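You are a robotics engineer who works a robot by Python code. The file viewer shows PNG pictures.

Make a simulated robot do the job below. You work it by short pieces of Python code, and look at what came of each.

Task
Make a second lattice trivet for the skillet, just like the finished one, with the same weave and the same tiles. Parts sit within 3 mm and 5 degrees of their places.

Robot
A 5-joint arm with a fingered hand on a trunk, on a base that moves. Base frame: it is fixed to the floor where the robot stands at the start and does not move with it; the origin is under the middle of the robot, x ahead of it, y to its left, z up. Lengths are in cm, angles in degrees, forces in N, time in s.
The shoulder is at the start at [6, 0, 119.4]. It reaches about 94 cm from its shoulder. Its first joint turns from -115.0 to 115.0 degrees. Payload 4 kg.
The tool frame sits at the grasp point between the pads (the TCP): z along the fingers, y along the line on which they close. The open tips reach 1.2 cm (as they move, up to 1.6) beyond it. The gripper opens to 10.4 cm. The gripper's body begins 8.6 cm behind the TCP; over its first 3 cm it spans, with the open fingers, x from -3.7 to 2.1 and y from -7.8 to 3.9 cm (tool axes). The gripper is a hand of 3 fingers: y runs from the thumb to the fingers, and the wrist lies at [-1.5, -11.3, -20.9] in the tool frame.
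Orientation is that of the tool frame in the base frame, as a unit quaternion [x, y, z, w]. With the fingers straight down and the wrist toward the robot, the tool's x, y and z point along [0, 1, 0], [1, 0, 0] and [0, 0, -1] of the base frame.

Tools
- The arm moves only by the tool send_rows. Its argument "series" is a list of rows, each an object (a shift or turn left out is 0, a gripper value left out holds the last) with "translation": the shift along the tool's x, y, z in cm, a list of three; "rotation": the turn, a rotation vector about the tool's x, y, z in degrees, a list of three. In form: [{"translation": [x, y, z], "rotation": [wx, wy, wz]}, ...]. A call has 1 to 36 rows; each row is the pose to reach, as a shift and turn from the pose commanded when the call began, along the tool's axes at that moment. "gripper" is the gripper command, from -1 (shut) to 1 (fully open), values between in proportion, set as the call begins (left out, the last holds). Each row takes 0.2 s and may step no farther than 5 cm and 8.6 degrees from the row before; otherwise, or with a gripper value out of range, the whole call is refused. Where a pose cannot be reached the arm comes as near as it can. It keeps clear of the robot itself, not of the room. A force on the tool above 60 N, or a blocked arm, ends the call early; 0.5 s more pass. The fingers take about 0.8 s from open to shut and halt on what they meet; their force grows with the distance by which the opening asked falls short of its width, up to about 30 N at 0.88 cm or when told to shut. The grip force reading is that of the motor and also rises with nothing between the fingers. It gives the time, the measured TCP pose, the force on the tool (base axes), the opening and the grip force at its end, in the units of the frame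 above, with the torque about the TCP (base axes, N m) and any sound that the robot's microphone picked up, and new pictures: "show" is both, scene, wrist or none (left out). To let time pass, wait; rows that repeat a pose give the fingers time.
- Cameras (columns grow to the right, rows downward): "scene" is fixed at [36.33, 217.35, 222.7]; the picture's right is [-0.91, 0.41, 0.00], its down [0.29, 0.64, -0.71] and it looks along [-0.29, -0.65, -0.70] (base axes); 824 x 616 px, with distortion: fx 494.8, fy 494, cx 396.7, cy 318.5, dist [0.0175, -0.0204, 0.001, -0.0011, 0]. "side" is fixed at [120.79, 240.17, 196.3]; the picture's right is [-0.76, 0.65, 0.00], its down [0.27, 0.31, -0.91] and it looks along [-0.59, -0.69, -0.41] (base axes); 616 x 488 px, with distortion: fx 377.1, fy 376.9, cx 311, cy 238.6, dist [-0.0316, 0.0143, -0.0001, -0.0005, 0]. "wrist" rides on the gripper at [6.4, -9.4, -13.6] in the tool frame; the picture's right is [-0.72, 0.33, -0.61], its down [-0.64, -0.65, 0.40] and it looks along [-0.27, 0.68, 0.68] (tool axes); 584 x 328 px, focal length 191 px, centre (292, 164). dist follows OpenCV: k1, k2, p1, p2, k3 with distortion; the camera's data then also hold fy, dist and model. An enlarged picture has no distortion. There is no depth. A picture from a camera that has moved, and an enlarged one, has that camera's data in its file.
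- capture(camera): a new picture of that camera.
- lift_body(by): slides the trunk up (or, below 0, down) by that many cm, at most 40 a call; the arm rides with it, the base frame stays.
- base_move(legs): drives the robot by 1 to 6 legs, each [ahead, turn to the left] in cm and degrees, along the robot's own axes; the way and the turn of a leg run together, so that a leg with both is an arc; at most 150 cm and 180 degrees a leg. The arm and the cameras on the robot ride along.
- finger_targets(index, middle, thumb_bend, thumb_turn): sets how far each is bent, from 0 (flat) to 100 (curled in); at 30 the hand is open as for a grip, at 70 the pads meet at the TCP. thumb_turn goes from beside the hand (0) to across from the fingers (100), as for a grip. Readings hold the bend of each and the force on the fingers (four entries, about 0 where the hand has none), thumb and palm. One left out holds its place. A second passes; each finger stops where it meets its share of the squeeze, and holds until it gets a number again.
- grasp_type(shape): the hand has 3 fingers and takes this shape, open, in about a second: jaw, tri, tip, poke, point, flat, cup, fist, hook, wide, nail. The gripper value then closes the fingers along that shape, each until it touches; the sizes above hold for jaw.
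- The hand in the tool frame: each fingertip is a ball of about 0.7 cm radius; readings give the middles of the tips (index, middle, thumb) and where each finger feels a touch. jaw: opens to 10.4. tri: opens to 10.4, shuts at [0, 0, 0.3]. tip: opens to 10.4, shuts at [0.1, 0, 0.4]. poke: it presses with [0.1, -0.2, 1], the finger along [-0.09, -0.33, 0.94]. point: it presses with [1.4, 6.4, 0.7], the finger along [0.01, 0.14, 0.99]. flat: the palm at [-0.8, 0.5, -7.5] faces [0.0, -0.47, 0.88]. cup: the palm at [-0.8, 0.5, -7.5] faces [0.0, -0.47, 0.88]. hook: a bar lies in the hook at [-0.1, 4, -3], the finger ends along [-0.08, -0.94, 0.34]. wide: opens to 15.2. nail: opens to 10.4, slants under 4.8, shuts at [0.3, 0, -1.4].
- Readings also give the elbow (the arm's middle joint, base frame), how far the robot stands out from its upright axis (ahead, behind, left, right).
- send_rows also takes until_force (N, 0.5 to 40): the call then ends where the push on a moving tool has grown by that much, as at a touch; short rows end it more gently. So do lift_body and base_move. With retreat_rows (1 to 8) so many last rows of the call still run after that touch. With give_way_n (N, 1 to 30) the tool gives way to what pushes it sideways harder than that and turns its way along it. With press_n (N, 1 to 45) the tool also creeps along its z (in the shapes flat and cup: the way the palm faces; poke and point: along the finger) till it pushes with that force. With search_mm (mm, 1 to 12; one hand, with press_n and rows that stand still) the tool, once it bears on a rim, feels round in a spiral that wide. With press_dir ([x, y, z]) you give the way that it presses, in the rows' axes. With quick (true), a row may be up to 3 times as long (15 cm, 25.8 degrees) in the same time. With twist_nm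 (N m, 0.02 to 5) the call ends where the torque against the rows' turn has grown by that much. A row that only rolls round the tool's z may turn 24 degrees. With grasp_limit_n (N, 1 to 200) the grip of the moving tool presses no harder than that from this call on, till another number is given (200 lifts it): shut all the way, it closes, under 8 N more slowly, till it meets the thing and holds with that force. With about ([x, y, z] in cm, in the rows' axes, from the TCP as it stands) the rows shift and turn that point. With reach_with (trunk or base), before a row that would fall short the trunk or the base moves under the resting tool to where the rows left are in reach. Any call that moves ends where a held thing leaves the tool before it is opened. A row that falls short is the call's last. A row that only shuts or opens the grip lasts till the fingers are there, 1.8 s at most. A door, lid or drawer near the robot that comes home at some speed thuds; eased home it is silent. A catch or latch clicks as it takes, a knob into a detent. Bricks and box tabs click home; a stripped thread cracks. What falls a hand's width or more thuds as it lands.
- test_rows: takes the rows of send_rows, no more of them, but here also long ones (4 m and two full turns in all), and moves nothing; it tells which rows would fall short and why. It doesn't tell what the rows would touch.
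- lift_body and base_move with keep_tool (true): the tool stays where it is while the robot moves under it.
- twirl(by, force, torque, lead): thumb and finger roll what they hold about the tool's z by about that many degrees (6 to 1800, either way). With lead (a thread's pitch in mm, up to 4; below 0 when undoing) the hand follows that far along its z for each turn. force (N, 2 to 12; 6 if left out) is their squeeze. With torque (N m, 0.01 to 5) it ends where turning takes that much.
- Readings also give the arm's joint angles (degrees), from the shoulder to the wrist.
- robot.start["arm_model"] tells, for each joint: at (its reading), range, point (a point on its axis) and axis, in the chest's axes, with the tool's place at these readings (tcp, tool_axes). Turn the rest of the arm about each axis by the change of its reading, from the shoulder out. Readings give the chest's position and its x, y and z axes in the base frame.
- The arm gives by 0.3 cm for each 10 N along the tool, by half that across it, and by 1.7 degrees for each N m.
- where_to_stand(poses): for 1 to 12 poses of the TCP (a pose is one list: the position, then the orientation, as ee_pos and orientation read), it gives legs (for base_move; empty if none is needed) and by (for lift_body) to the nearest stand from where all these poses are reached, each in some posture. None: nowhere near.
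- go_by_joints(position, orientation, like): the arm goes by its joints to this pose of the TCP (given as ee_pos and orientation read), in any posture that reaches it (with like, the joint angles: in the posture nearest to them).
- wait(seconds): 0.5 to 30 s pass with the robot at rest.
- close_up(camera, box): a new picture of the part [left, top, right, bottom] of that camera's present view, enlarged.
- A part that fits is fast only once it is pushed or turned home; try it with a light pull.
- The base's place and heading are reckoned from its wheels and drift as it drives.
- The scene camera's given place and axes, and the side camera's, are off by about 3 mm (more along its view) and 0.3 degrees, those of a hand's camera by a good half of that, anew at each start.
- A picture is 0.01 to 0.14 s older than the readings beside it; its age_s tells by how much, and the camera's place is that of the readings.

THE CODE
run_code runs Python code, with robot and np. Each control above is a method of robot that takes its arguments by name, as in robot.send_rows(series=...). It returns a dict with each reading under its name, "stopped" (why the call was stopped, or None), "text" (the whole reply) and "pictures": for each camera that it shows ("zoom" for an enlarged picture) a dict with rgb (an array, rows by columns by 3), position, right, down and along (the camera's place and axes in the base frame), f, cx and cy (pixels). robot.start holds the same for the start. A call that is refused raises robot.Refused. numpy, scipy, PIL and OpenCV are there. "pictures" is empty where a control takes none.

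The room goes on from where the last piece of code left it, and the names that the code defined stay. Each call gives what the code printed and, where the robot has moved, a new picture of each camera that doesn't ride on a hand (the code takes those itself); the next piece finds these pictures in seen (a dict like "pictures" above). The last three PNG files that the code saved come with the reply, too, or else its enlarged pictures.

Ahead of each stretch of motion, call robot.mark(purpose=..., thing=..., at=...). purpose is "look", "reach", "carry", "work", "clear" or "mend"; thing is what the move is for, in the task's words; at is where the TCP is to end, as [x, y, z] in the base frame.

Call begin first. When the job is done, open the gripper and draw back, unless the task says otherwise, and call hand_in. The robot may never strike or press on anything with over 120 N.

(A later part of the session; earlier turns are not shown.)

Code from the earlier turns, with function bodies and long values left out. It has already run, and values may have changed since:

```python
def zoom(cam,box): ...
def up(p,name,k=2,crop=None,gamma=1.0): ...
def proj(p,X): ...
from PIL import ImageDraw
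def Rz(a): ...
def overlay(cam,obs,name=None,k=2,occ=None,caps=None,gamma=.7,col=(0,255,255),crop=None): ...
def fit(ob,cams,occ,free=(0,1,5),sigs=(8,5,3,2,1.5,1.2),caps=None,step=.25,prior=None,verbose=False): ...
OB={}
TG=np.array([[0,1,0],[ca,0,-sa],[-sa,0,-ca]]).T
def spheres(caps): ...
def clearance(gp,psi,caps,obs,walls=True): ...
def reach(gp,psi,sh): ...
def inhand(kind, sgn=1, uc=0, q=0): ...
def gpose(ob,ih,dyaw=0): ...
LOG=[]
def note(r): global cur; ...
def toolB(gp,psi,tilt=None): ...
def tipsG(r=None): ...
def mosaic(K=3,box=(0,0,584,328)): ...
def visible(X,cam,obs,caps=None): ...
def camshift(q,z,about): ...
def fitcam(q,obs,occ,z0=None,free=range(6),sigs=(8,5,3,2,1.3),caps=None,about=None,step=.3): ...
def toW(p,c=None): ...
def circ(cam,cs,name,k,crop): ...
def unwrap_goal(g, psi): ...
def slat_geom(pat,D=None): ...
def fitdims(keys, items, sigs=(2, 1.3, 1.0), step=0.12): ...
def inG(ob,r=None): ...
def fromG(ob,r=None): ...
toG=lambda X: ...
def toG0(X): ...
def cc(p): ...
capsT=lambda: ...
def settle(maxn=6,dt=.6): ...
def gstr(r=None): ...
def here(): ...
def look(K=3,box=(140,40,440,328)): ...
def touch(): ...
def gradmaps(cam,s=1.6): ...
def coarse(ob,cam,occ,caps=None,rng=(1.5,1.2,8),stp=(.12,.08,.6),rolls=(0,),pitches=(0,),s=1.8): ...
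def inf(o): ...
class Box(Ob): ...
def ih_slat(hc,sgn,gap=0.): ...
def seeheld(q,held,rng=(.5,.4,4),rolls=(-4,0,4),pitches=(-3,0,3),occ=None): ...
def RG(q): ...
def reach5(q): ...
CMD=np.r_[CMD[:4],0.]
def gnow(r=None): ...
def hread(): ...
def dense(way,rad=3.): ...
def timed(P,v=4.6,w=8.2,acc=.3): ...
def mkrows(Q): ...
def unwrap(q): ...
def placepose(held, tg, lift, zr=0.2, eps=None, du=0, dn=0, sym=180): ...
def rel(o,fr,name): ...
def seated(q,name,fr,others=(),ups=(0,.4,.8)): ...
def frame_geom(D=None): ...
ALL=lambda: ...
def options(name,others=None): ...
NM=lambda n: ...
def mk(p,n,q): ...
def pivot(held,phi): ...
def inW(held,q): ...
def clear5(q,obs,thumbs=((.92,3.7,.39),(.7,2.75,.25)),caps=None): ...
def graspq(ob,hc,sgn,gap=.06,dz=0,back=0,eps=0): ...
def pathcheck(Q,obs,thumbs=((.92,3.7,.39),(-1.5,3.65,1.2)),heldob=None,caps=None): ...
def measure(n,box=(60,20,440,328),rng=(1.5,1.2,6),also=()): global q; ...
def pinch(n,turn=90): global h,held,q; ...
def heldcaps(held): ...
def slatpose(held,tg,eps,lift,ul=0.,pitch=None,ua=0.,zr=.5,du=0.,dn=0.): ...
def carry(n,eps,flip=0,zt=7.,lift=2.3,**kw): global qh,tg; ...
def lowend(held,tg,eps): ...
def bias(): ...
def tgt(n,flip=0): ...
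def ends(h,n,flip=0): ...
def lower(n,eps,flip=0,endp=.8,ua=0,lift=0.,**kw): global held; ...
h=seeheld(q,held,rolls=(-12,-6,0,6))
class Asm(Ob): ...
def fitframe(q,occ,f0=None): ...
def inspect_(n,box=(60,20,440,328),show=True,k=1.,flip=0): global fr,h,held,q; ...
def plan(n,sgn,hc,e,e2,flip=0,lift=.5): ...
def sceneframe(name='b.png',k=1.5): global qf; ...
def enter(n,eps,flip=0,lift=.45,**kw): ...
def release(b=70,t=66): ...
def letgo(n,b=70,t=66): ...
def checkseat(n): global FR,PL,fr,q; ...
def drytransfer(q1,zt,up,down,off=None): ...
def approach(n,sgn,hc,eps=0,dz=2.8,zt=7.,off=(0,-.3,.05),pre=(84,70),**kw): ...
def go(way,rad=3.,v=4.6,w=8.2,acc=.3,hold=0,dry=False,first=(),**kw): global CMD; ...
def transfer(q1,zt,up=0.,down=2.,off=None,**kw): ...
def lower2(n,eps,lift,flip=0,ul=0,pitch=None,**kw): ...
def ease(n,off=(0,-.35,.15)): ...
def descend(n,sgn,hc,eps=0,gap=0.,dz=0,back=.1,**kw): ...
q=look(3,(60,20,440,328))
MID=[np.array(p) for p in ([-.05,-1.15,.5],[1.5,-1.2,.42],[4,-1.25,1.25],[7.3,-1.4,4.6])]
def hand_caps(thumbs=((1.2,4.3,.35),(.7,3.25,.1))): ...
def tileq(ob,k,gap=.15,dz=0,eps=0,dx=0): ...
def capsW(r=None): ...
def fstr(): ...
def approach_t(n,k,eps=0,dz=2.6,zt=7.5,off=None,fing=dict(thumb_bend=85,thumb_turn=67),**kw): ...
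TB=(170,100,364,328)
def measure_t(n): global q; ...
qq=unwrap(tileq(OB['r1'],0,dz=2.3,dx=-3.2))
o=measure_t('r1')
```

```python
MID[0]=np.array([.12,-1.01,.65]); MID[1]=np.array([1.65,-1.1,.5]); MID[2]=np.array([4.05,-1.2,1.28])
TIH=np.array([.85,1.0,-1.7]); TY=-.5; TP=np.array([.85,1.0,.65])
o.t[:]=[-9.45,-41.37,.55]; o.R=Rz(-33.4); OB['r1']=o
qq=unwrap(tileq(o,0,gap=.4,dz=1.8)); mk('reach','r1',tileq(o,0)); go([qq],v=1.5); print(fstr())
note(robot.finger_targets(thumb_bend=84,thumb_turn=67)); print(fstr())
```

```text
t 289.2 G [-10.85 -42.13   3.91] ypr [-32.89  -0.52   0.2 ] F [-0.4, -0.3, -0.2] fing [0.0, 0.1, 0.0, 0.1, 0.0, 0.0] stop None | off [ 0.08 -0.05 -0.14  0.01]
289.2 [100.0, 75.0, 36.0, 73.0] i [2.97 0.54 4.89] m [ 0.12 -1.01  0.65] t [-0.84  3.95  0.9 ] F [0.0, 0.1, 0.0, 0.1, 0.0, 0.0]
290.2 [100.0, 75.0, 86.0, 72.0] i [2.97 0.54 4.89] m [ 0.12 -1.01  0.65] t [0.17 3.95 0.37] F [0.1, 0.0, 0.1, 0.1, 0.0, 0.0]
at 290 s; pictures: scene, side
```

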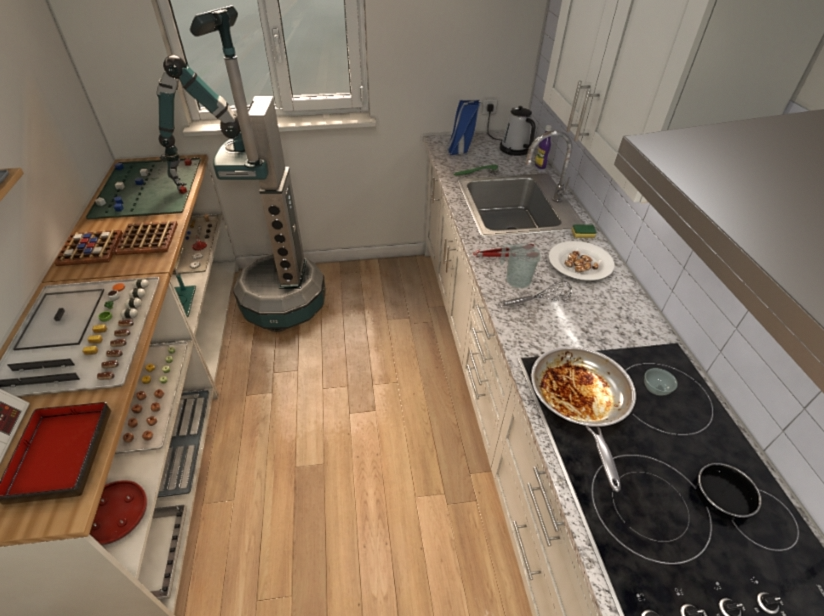

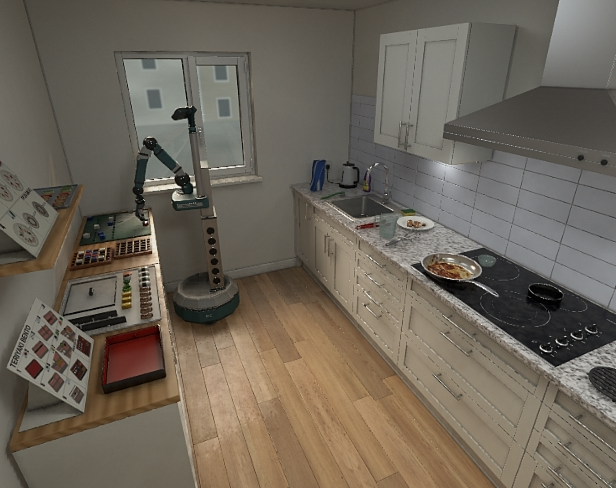

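```python
q=look(3,TB); overlay(q,[OB['r1']],'a.png',k=1.3,caps=[])
u=proj(toW(zoom('scene',[82,145,212,235])),CMD[:3]); print(u)
zs=toW(zoom('scene',[150,150,210,200])); overlay(zs,[OB['r1']],'b.png',k=1.3)
zd=toW(zoom('side',[120,190,165,230])); up(zd,'c.png',1.3,gamma=.8)
for l in LOG[-60:]:
    print(l['t'],l['bend'],(np.array(l['fingertips'])@TG.T)[2].round(2),l['grip_width'],l['grasp_force'])
```

```text
[[650.53 274.35]]
160.6 [74.0, 100.0, 63.0, 75.0] [-1.45  3.94  1.4 ] 2.29 0.0
161.9 [74.0, 100.0, 75.0, 78.0] [0.6  3.78 0.48] 1.82 0.0
164.2 [74.0, 100.0, 86.0, 80.0] [1.57 3.57 0.19] 2.02 0.0
165.1 [74.0, 100.0, 84.0, 90.0] [1.11 2.74 0.01] 1.1 8.2
170.8 [74.0, 100.0, 84.0, 91.0] [1.11 2.74 0.01] 1.04 7.8
172.9 [74.0, 100.0, 84.0, 91.0] [1.03 2.71 0.17] 1.02 7.8
174.5 [74.0, 100.0, 85.0, 91.0] [1.04 2.76 0.1 ] 1.05 6.6
175.8 [74.0, 100.0, 68.0, 72.0] [-0.84  4.2   1.08] 2.35 1.2
182.7 [74.0, 100.0, 40.0, 67.0] [-1.62  5.25  2.19] 3.87 0.0
184.0 [74.0, 100.0, 44.0, 73.0] [-0.37  4.23  0.93] 2.38 0.1
186.0 [74.0, 100.0, 87.0, 76.0] [1.25 4.08 0.13] 2.22 0.1
187.3 [75.0, 100.0, 84.0, 90.0] [0.76 2.7  0.04] 0.9 8.7
191.7 [75.0, 100.0, 81.0, 90.0] [0.56 2.61 0.1 ] 0.75 8.2
193.7 [75.0, 100.0, 81.0, 90.0] [0.56 2.61 0.1 ] 0.75 7.7
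195.1 [75.0, 100.0, 81.0, 90.0] [0.56 2.61 0.1 ] 0.78 7.4
196.5 [75.0, 100.0, 80.0, 89.0] [0.55 2.7  0.2 ] 0.81 5.0
197.8 [74.0, 100.0, 69.0, 73.0] [-0.46  4.19  0.8 ] 2.2 0.1
201.6 [74.0, 100.0, 39.0, 69.0] [-0.76  4.94  1.16] 3.01 0.0
202.8 [74.0, 100.0, 84.0, 74.0] [0.68 4.19 0.4 ] 2.26 0.2
205.0 [74.0, 100.0, 87.0, 76.0] [1.09 4.15 0.37] 2.27 0.1
206.3 [74.0, 100.0, 84.0, 89.0] [0.58 2.73 0.11] 0.82 7.4
212.1 [74.0, 100.0, 75.0, 88.0] [0.3  2.53 0.18] 0.57 7.6
214.4 [74.0, 100.0, 75.0, 88.0] [0.3  2.53 0.18] 0.57 7.8
216.2 [74.0, 100.0, 75.0, 87.0] [0.04 2.62 0.14] 0.61 6.2
217.5 [74.0, 100.0, 72.0, 75.0] [-0.29  3.78  0.62] 1.79 0.3
218.8 [75.0, 100.0, 75.0, 77.0] [-0.05  4.    0.66] 2.0 0.0
222.5 [75.0, 100.0, 75.0, 77.0] [-0.05  4.    0.66] 2.0 0.0
223.4 [75.0, 100.0, 86.0, 77.0] [1.15 3.94 0.28] 2.07 0.1
225.3 [75.0, 100.0, 86.0, 77.0] [1.15 3.88 0.18] 2.08 0.1
226.6 [74.0, 100.0, 84.0, 89.0] [0.63 2.65 0.  ] 0.84 8.2
230.7 [75.0, 100.0, 79.0, 89.0] [0.39 2.61 0.12] 0.71 7.9
232.9 [75.0, 100.0, 79.0, 89.0] [0.39 2.61 0.12] 0.71 8.1
235.8 [75.0, 100.0, 78.0, 87.0] [0.33 2.66 0.01] 0.73 5.8
237.0 [75.0, 100.0, 70.0, 74.0] [-0.41  4.    0.73] 2.02 0.4
238.4 [75.0, 100.0, 72.0, 76.0] [-0.53  3.84  0.8 ] 1.92 0.1
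241.8 [75.0, 100.0, 74.0, 76.0] [-0.3   3.7   0.64] 1.71 0.0
242.7 [75.0, 100.0, 85.0, 80.0] [0.95 3.56 0.06] 1.69 0.0
244.7 [75.0, 100.0, 86.0, 81.0] [0.95 3.56 0.06] 1.68 0.1
245.8 [74.0, 100.0, 80.0, 89.0] [0.49 2.63 0.02] 0.7 8.2
251.3 [74.0, 100.0, 75.0, 88.0] [0.09 2.51 0.16] 0.53 7.3
253.5 [74.0, 100.0, 75.0, 88.0] [0.09 2.51 0.16] 0.52 6.7
255.3 [75.0, 100.0, 75.0, 88.0] [0.09 2.51 0.16] 0.52 8.0
256.6 [75.0, 100.0, 74.0, 71.0] [-0.18  4.3   0.67] 2.31 0.0
258.0 [75.0, 100.0, 75.0, 77.0] [0.09 3.89 0.56] 1.94 0.1
261.4 [75.0, 100.0, 74.0, 77.0] [-0.03  3.9   0.6 ] 1.94 0.0
262.5 [75.0, 100.0, 87.0, 78.0] [1.41 3.75 0.23] 2.13 0.1
264.6 [75.0, 100.0, 88.0, 78.0] [1.41 3.75 0.23] 2.13 0.1
265.8 [75.0, 100.0, 84.0, 91.0] [1.03 2.7  0.09] 1.08 7.7
269.6 [75.0, 100.0, 83.0, 91.0] [1.03 2.7  0.09] 1.04 7.6
272.2 [75.0, 100.0, 82.0, 91.0] [0.82 2.65 0.16] 0.96 9.1
273.4 [75.0, 100.0, 69.0, 73.0] [-0.75  4.24  0.89] 2.23 0.2
277.8 [75.0, 100.0, 74.0, 77.0] [-0.34  3.62  0.56] 1.61 0.1
279.1 [78.0, 94.0, 88.0, 83.0] [1.61 3.38 0.03] 2.23 0.1
280.4 [80.0, 89.0, 79.0, 83.0] [0.14 3.42 0.35] 1.8 0.1
282.3 [85.0, 84.0, 73.0, 83.0] [-0.42  3.42  0.57] 2.41 0.2
283.6 [88.0, 81.0, 73.0, 83.0] [-0.42  3.42  0.57] 2.91 0.1
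286.1 [93.0, 75.0, 74.0, 77.0] [-0.42  3.42  0.57] 3.79 0.0
287.4 [97.0, 75.0, 36.0, 75.0] [-0.67  3.72  0.83] 4.44 0.0
289.2 [100.0, 75.0, 36.0, 73.0] [-0.84  3.95  0.9 ] 5.05 0.0
290.2 [100.0, 75.0, 86.0, 72.0] [0.17 3.95 0.37] 4.86 0.1
at 290 s; pictures: a.png, b.png, c.png
```

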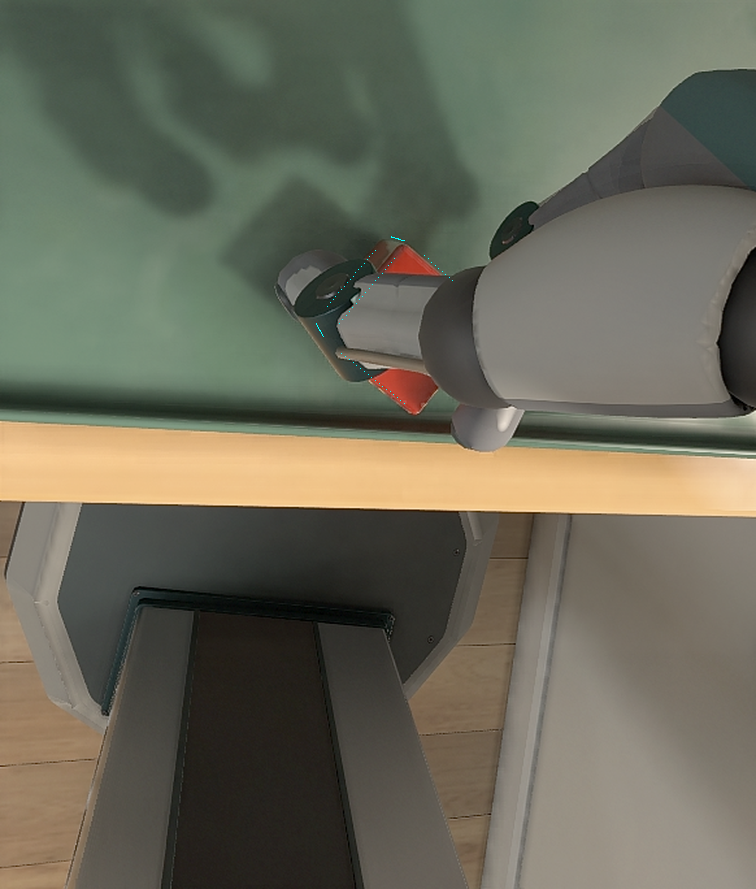

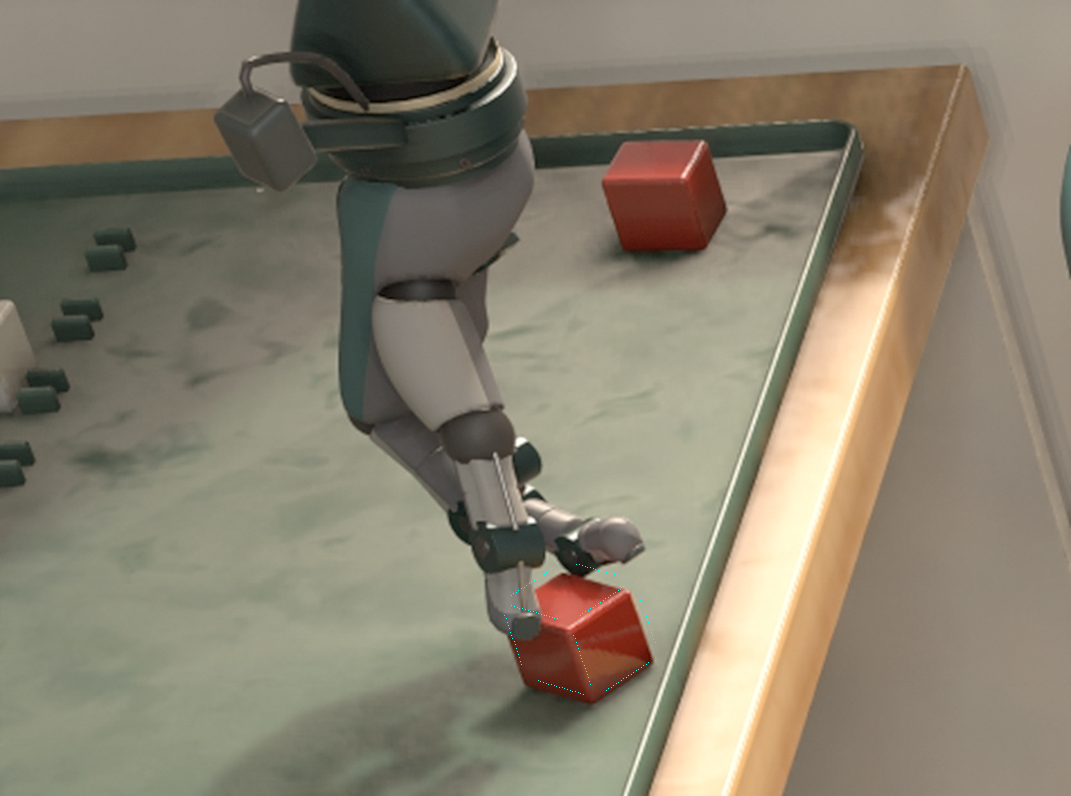

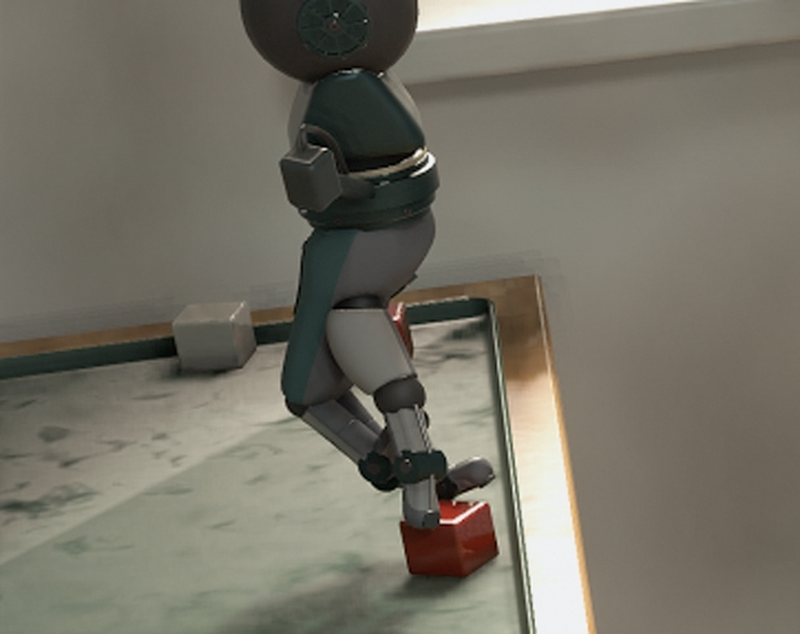

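```python
note(robot.finger_targets(thumb_bend=85,thumb_turn=61)); print(fstr())
```

```text
291.5 [100.0, 75.0, 86.0, 72.0] i [2.97 0.54 4.89] m [ 0.12 -1.01  0.65] t [0.7  3.81 0.22] F [0.0, 0.0, 0.0, 0.0, 0.1, 0.0]
at 291 s; pictures: scene, side
```

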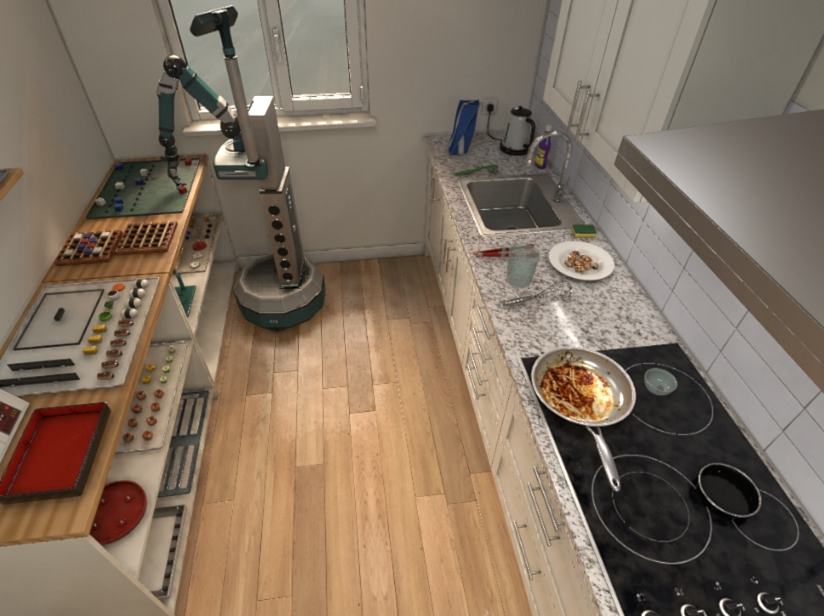

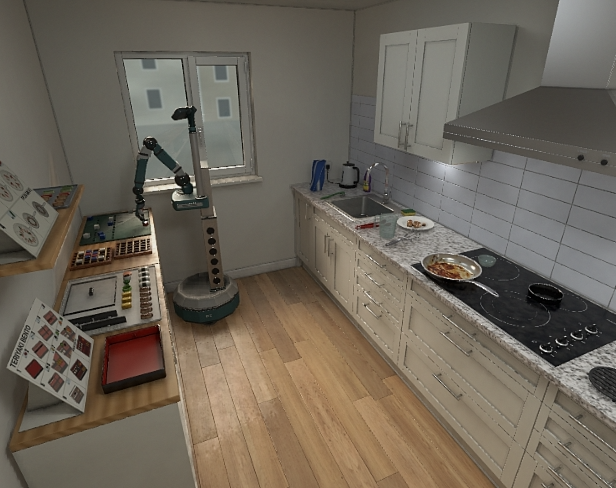

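```python
note(robot.finger_targets(thumb_bend=70,thumb_turn=63)); print(fstr())
```

```text
292.7 [100.0, 75.0, 37.0, 72.0] i [2.97 0.54 4.89] m [ 0.12 -1.01  0.65] t [-0.5   4.04  0.75] F [0.0, 0.0, 0.1, 0.0, 0.0, 0.0]
at 293 s; pictures: scene, side
```

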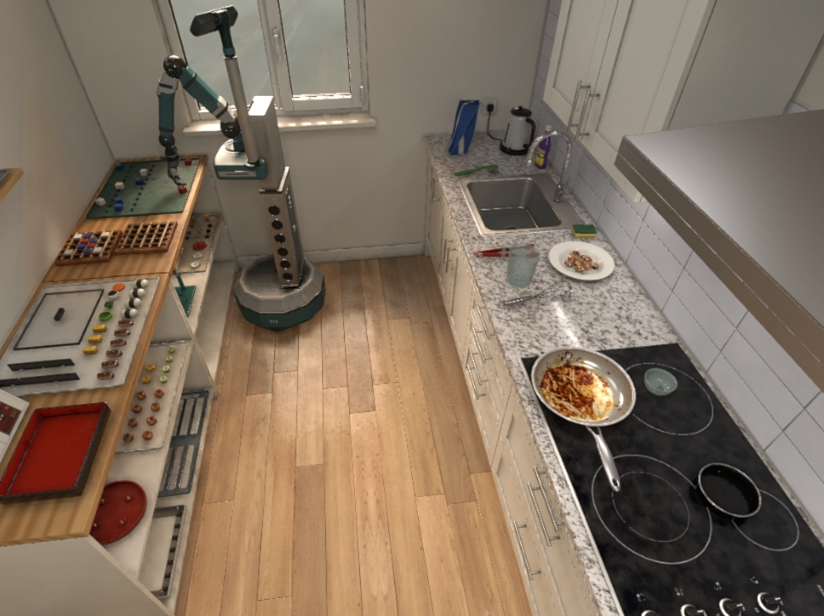

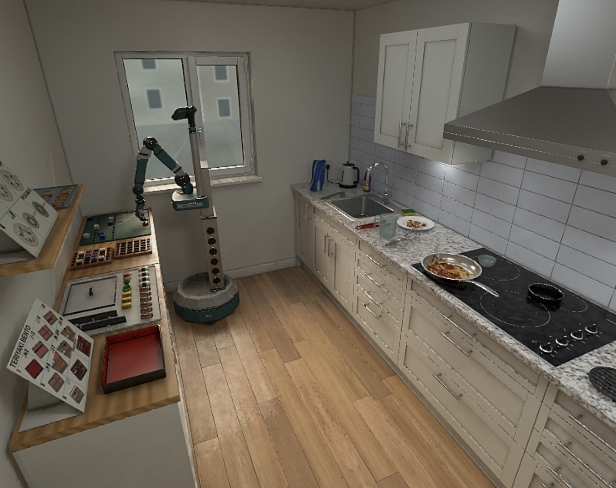

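```python
import linecache,re
ks=sorted([k for k in linecache.cache if re.fullmatch(r'code\d+',k)],key=lambda s:int(s[4:]))
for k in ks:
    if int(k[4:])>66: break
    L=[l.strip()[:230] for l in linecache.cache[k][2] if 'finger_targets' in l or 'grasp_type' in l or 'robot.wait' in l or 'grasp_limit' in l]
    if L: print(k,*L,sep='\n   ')
for l in LOG:
    if l['t']>82: break
    T=(np.array(l['fingertips'])@TG.T).round(1); print(l['t'],l.get('bend'),T[0],T[1],T[2],max(l['finger forces']))
```

```text
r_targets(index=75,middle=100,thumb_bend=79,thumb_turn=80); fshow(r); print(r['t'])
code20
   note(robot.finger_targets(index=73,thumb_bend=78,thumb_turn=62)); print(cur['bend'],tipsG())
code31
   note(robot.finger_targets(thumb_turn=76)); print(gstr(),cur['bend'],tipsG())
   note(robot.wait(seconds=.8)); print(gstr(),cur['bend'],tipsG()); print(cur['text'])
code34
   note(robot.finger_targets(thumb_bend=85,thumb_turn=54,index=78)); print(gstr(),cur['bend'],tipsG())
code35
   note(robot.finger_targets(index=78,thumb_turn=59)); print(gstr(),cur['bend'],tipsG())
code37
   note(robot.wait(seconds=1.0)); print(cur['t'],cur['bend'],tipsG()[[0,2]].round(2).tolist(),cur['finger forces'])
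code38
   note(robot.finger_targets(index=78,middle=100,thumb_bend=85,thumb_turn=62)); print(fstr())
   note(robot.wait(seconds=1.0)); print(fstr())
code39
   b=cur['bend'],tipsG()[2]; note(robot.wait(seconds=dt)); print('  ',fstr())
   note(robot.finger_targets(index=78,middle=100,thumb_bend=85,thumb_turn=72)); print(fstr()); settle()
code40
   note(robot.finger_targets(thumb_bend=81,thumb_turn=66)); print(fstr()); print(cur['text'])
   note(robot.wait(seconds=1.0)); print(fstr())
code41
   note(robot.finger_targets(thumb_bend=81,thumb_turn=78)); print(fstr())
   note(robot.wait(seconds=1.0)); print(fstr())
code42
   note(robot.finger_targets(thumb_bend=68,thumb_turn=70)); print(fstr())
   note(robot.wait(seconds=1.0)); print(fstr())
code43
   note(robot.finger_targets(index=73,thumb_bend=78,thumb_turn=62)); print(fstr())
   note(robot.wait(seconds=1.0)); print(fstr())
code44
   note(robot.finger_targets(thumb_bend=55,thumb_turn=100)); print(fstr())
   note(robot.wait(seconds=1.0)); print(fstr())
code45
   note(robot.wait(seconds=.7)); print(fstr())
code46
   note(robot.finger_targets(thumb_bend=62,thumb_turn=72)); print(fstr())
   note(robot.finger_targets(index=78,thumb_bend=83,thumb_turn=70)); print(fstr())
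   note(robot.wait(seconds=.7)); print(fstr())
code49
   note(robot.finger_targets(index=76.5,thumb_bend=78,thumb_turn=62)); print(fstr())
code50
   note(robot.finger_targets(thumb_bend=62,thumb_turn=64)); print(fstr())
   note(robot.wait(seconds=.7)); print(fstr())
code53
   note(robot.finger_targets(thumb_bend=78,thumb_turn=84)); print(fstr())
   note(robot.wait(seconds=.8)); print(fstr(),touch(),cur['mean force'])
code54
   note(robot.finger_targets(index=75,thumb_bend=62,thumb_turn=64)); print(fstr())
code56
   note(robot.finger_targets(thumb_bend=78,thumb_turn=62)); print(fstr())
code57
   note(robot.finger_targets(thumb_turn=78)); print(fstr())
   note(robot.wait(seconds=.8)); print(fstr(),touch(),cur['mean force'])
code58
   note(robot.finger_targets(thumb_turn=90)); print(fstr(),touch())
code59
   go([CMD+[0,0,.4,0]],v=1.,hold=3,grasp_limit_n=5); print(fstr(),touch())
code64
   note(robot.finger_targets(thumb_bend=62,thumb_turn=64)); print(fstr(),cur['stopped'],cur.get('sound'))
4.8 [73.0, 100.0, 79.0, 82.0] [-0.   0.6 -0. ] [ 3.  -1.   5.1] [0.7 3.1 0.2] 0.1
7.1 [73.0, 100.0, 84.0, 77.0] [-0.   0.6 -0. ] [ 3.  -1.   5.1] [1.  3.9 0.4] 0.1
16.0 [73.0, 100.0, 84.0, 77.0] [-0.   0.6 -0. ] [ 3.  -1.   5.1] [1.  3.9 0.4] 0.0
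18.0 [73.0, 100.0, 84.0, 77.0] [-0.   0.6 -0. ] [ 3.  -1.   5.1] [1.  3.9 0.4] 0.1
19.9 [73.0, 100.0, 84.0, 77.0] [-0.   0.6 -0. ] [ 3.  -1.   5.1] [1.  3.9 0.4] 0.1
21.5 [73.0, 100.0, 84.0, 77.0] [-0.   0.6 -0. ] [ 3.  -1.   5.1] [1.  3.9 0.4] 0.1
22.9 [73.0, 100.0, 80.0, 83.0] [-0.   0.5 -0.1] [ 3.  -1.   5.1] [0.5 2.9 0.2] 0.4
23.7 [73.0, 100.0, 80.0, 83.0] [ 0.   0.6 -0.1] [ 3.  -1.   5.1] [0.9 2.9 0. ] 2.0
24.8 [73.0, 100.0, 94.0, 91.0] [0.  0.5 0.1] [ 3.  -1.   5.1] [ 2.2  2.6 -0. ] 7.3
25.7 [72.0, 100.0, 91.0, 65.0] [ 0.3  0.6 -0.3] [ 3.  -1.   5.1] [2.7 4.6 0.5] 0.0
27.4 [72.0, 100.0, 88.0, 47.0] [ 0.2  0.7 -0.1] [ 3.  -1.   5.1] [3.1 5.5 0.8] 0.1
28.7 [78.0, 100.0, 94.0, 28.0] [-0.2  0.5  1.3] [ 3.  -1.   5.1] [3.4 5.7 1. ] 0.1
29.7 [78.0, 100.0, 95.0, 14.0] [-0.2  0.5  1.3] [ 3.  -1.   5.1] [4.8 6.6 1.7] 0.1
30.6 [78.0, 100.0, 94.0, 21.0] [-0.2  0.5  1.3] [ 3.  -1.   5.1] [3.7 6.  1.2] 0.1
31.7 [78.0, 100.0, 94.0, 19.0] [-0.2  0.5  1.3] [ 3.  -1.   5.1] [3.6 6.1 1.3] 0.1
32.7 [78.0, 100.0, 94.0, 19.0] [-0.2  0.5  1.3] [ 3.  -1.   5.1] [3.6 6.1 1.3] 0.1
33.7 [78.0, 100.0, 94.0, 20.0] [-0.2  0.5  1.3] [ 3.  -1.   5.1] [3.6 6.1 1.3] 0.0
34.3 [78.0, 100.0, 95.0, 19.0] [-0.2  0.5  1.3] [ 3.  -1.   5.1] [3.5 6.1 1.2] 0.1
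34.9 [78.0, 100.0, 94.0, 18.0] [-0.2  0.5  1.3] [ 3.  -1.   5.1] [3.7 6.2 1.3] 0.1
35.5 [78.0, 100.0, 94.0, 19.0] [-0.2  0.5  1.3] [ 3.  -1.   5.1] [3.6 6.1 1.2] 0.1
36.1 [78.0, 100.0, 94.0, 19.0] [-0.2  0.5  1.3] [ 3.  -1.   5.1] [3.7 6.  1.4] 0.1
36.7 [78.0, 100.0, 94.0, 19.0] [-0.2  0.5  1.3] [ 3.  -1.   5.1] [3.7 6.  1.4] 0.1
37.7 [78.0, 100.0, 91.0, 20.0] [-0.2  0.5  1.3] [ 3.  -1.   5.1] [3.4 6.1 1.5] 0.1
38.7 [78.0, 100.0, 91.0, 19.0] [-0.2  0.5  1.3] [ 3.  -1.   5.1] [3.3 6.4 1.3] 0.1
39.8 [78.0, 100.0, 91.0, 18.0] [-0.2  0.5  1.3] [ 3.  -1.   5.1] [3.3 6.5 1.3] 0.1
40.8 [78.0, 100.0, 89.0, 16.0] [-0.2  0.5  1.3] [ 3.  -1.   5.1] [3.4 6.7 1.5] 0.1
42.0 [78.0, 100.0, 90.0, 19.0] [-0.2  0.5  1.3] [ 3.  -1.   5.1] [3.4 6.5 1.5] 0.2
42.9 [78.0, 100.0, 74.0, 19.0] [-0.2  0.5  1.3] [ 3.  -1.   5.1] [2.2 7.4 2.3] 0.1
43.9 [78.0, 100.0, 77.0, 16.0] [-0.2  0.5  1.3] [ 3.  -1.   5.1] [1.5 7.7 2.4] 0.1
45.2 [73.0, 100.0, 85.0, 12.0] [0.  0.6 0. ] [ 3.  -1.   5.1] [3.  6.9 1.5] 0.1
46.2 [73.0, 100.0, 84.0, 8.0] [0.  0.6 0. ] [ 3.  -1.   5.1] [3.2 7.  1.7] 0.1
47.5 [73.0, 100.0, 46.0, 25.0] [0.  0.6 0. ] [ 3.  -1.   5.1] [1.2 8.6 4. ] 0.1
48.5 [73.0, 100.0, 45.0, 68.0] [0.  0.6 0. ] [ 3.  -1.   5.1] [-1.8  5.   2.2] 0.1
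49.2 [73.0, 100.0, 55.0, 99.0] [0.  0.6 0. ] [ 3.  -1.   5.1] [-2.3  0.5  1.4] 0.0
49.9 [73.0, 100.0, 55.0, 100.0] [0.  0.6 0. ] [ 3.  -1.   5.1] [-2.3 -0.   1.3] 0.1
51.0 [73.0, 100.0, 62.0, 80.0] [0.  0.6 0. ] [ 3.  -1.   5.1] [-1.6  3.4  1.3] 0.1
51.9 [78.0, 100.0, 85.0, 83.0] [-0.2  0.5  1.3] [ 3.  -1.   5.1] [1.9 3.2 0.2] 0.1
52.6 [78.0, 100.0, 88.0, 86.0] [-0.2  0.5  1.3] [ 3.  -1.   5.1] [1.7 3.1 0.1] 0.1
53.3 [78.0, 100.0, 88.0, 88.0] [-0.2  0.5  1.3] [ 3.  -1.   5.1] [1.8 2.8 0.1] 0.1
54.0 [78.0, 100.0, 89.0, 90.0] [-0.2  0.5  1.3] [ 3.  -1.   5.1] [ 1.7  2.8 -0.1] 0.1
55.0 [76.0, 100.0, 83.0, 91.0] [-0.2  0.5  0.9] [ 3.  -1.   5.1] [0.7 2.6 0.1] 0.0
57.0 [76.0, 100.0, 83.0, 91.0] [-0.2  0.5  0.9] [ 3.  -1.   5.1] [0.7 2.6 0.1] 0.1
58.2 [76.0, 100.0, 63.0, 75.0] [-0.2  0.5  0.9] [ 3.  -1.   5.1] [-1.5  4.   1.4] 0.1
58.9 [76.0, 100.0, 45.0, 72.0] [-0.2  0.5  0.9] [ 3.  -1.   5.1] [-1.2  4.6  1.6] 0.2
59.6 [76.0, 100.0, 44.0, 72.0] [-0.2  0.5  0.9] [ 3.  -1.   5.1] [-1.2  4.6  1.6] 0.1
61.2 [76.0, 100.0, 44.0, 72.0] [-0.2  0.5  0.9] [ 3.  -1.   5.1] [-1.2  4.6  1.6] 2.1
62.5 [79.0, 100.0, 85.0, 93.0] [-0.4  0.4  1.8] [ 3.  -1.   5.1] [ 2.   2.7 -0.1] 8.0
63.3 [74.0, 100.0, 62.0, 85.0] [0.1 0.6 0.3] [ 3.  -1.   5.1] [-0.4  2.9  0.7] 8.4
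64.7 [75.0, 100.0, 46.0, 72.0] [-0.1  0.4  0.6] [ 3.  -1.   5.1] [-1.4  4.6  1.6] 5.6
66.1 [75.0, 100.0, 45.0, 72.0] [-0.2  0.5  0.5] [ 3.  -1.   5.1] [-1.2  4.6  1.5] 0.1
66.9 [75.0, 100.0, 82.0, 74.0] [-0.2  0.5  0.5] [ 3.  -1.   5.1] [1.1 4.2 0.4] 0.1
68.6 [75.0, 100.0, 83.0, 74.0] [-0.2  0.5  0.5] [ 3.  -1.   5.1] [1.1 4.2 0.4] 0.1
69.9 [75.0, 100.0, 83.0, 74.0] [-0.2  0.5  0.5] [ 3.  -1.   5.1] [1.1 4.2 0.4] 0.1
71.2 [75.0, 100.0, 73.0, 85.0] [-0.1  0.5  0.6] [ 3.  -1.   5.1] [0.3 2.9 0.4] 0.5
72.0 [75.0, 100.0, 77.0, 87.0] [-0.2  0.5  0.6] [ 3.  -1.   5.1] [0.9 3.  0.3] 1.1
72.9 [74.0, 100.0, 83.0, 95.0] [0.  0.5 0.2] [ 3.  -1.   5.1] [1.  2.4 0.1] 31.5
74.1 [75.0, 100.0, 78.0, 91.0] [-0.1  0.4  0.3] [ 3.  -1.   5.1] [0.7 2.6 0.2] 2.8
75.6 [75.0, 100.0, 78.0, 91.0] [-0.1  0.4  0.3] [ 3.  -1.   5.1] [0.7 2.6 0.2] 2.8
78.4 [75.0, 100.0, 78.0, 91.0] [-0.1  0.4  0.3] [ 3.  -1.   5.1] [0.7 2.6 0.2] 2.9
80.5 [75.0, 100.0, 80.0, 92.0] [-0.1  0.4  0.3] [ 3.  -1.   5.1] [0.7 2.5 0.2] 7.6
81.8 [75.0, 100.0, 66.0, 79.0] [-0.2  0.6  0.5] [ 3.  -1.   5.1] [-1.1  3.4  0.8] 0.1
at 293 s; pictures: none, as the robot has not moved
```

```python
note(robot.finger_targets(thumb_bend=61,thumb_turn=61)); print(fstr())
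if tipsG()[2][1]<4.8: note(robot.wait(seconds=.6)); print(fstr())
if tipsG()[2][1]>=4.7: note(robot.finger_targets(thumb_bend=83,thumb_turn=66)); print(fstr())
```

```text
294.0 [100.0, 75.0, 33.0, 68.0] i [2.97 0.54 4.89] m [ 0.12 -1.01  0.65] t [-1.87  4.8   1.74] F [0.1, 0.0, 0.1, 0.0, 0.0, 0.0]
295.3 [100.0, 75.0, 82.0, 70.0] i [2.97 0.54 4.89] m [ 0.12 -1.01  0.65] t [-0.49  4.25  0.67] F [0.1, 0.0, 0.1, 0.0, 0.0, 0.1]
at 295 s; pictures: scene, side
```

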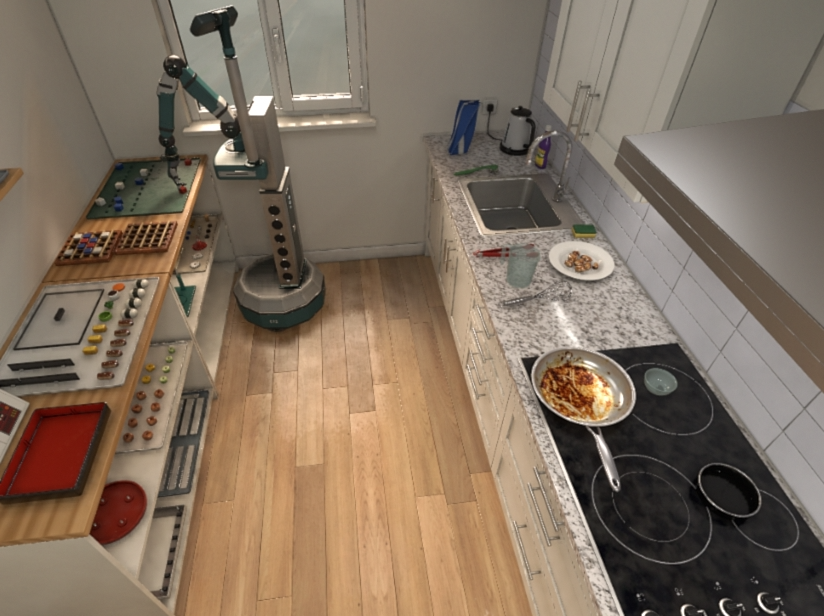

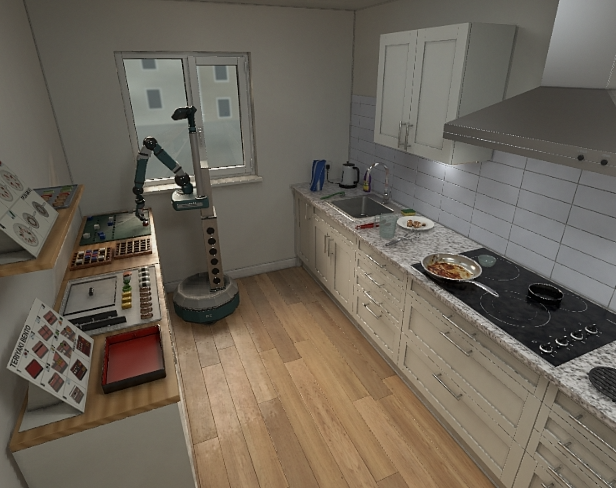

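```python
OB['r1'].t[2]=.48
qa=unwrap(tileq(OB['r1'],0,gap=.35,dz=1.2)); qc=unwrap(tileq(OB['r1'],0,gap=.28)); go([qa,qc],rad=.4,v=.6,hold=1); print(fstr(),touch())
q=look(3,TB); overlay(q,[OB['r1']],'a.png',k=1.3,caps=[])
```

```text
t 297.3 G [-10.8  -41.91   2.04] ypr [-32.89  -0.52   0.2 ] F [-0.7, 0.5, 0.1] fing [0.0, 0.1, 0.1, 0.1, 0.1, 0.0] stop None | off [ 0.06  0.07 -0.14  0.01]
297.3 [100.0, 75.0, 85.0, 71.0] i [2.97 0.54 4.89] m [ 0.12 -1.01  0.65] t [0.49 3.94 0.24] F [0.0, 0.1, 0.1, 0.1, 0.1, 0.0] None
at 297 s; pictures: scene, side, a.png
```

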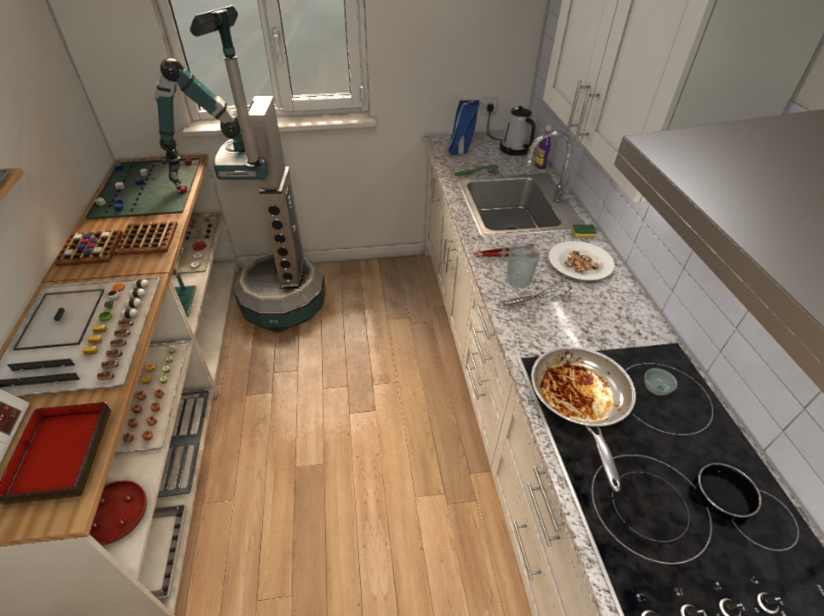

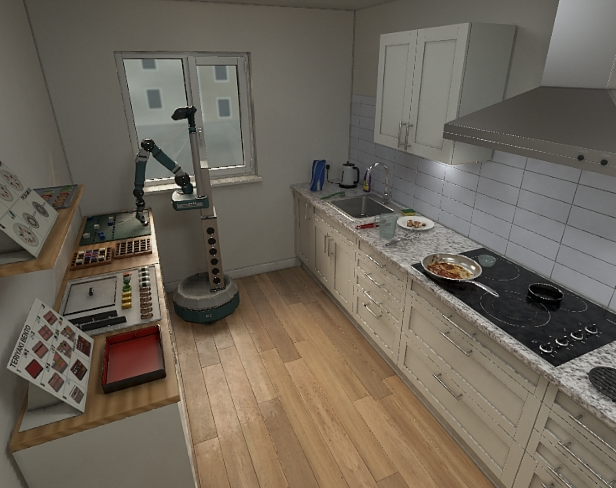

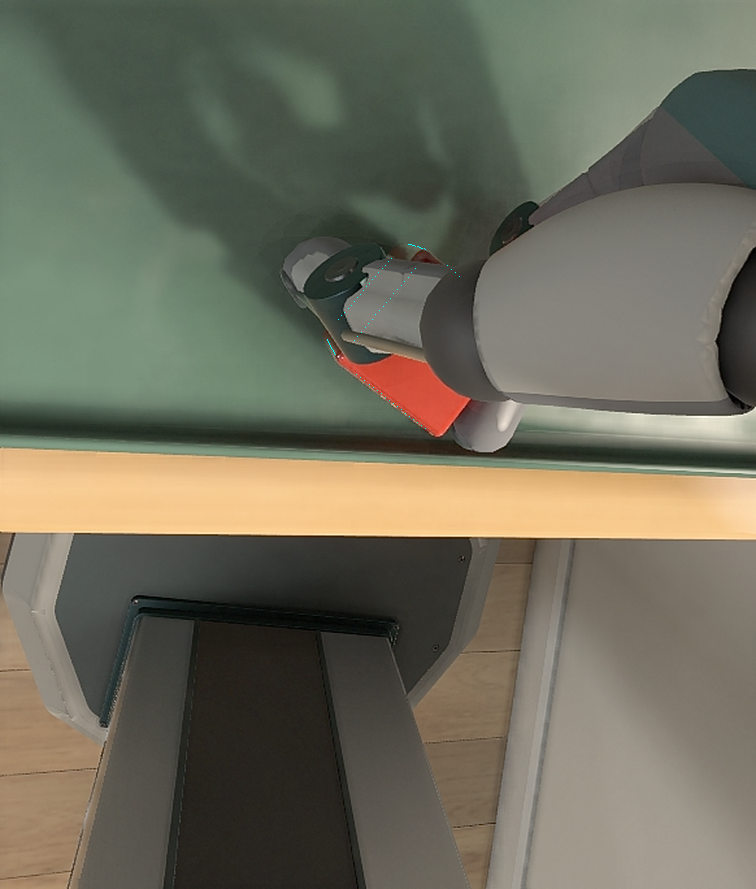

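```python
def seetile(q,held,rng=(.4,.4,4),tilts=(0,),occ=(),free=range(6),prior=(1,1,.15,4,4,10)):
    oc,sc=coarse(fromG(held),q,[],capsW(),rng=rng,stp=(.05,.05,1.),rolls=tilts)
    return fit(oc,[q],list(occ),free=free,caps=capsW(),sigs=(4,3,2,1.3),step=.08,prior=list(prior))
def scenezoom(P,w=24):
    s=seen['scene'] if False else SC0; u=SCP(P); return toW(zoom('scene',[float(u[0]-w),float(u[1]-w*.75),float(u[0]+w),float(u[1]+w*.75)]))
note(robot.finger_targets(thumb_bend=87,thumb_turn=85)); print(fstr(),touch())
k=0; h0=OB['r1'].copy(); h0.R=h0.R@Rz(90*k); held=inG(h0); held.t[1]-=.25
q=look(4,(200,130,346,240)); h=seetile(q,held); held=inG(h); print('held',held.t.round(2),held.ypr().round(1),inf(h),h.info['sd'].round(2))
overlay(q,[h],'a.png',k=1.8,caps=capsW())
zs=toW(zoom('scene',[160,170,200,200])); overlay(zs,[h],'b.png',k=1.1)
```

```text
298.3 [100.0, 75.0, 86.0, 78.0] i [2.97 0.54 4.89] m [ 0.14 -1.07  0.52] t [0.51 3.3  0.09] F [0.1, 10.1, 0.0, 0.1, 11.5, 0.0] [None, array([ 1.86, -0.37, -0.15]), array([0.51, 2.57, 0.91])]
Traceback (most recent call last):
  File "code154", line 8, in <module>
    q=look(4,(200,130,346,240)); h=seetile(q,held); held=inG(h); print('held',held.t.round(2),held.ypr().round(1),inf(h),h.info['sd'].round(2))
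                                   ~~~~~~~^^^^^^^^
  File "code154", line 3, in seetile
    return fit(oc,[q],list(occ),free=free,caps=capsW(),sigs=(4,3,2,1.3),step=.08,prior=list(prior))
  File "code15", line 108, in fit
    E=ob.geom()[0]; Xl,Tl=pts_of(E,*sample_plan(E,step)); free=list(free); o=ob.copy(); tot=np.zeros(6)
      ^^^^^^^
AttributeError: 'NoneType' object has no attribute 'geom'
at 298 s; pictures: scene, side, 976_zoom.png, 977_zoom.png
```

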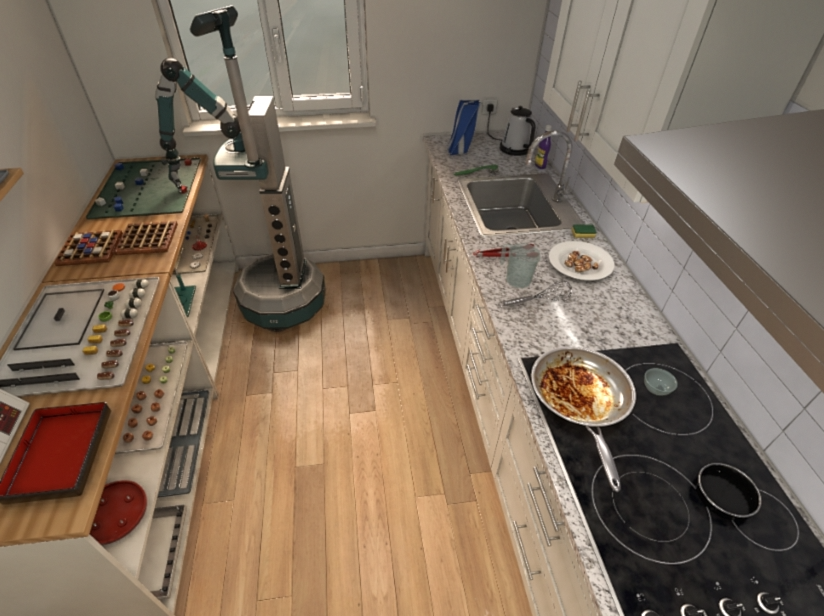

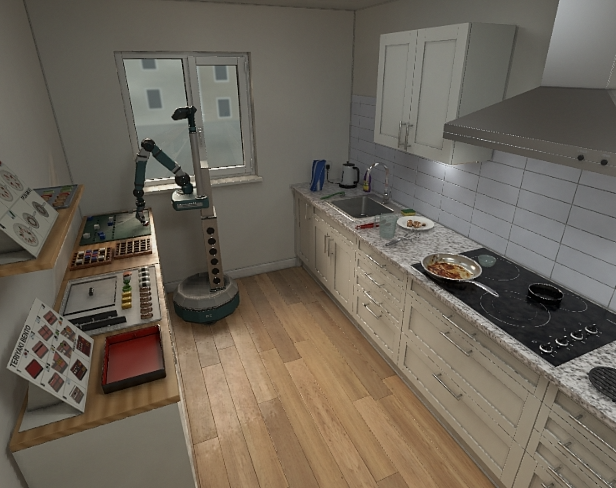

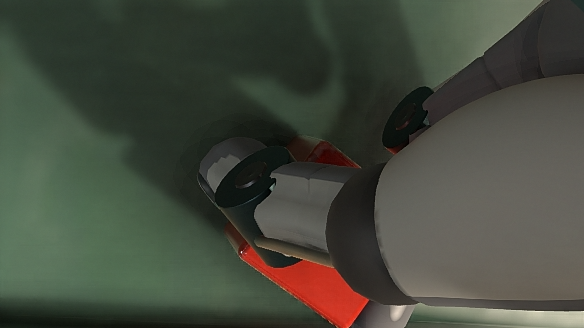

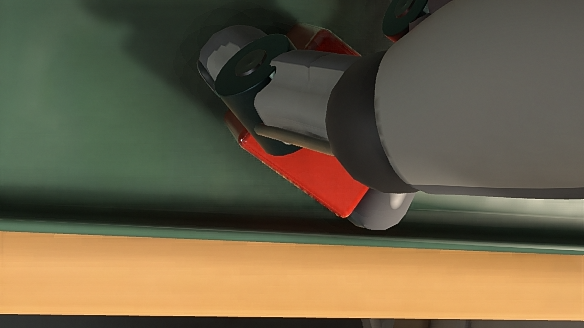

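```python
def capsT():
    g,Rg=gnow(); T=tipsG(); t=T[2]; mcp=np.array([.95+.25*(t[0]-.5),1.7+.5*(t[1]-3.3),5.5]); ip=t+(mcp-t)*.42+[-.2,.35,0]
    C=[(t+[0,.1,0],ip,.8),(ip,mcp,.85),(mcp+[.1,-.1,.3],np.array([3.4,0,9]),1.2),(MID[0]+[0,-.15,0],MID[1]+[0,-.15,0],.6)]
    return [(g+Rg@a,g+Rg@b,rad) for a,b,rad in C]
def drawcaps(im,cam,caps,k):
    d=ImageDraw.Draw(im)
    for a,b,r in caps:
        for f in np.linspace(0,1,5):
            X=a+(b-a)*f; u=(proj(cam,X)[0]+.5)*k-.5; rr=r*cam['f']*k/((X-cam['position'])@cam['along']); d.ellipse([u[0]-rr,u[1]-rr,u[0]+rr,u[1]+rr],outline=(255,255,0))
    return im
im=overlay(q,[fromG(held)],None,k=2,caps=capsT()); drawcaps(im,q,capsT(),2).save('a.png')
zs=toW(zoom('scene',[160,170,200,200])); overlay(zs,[fromG(held)],'b.png',k=1.1)
```

```text
at 298 s; pictures: a.png, b.png
```

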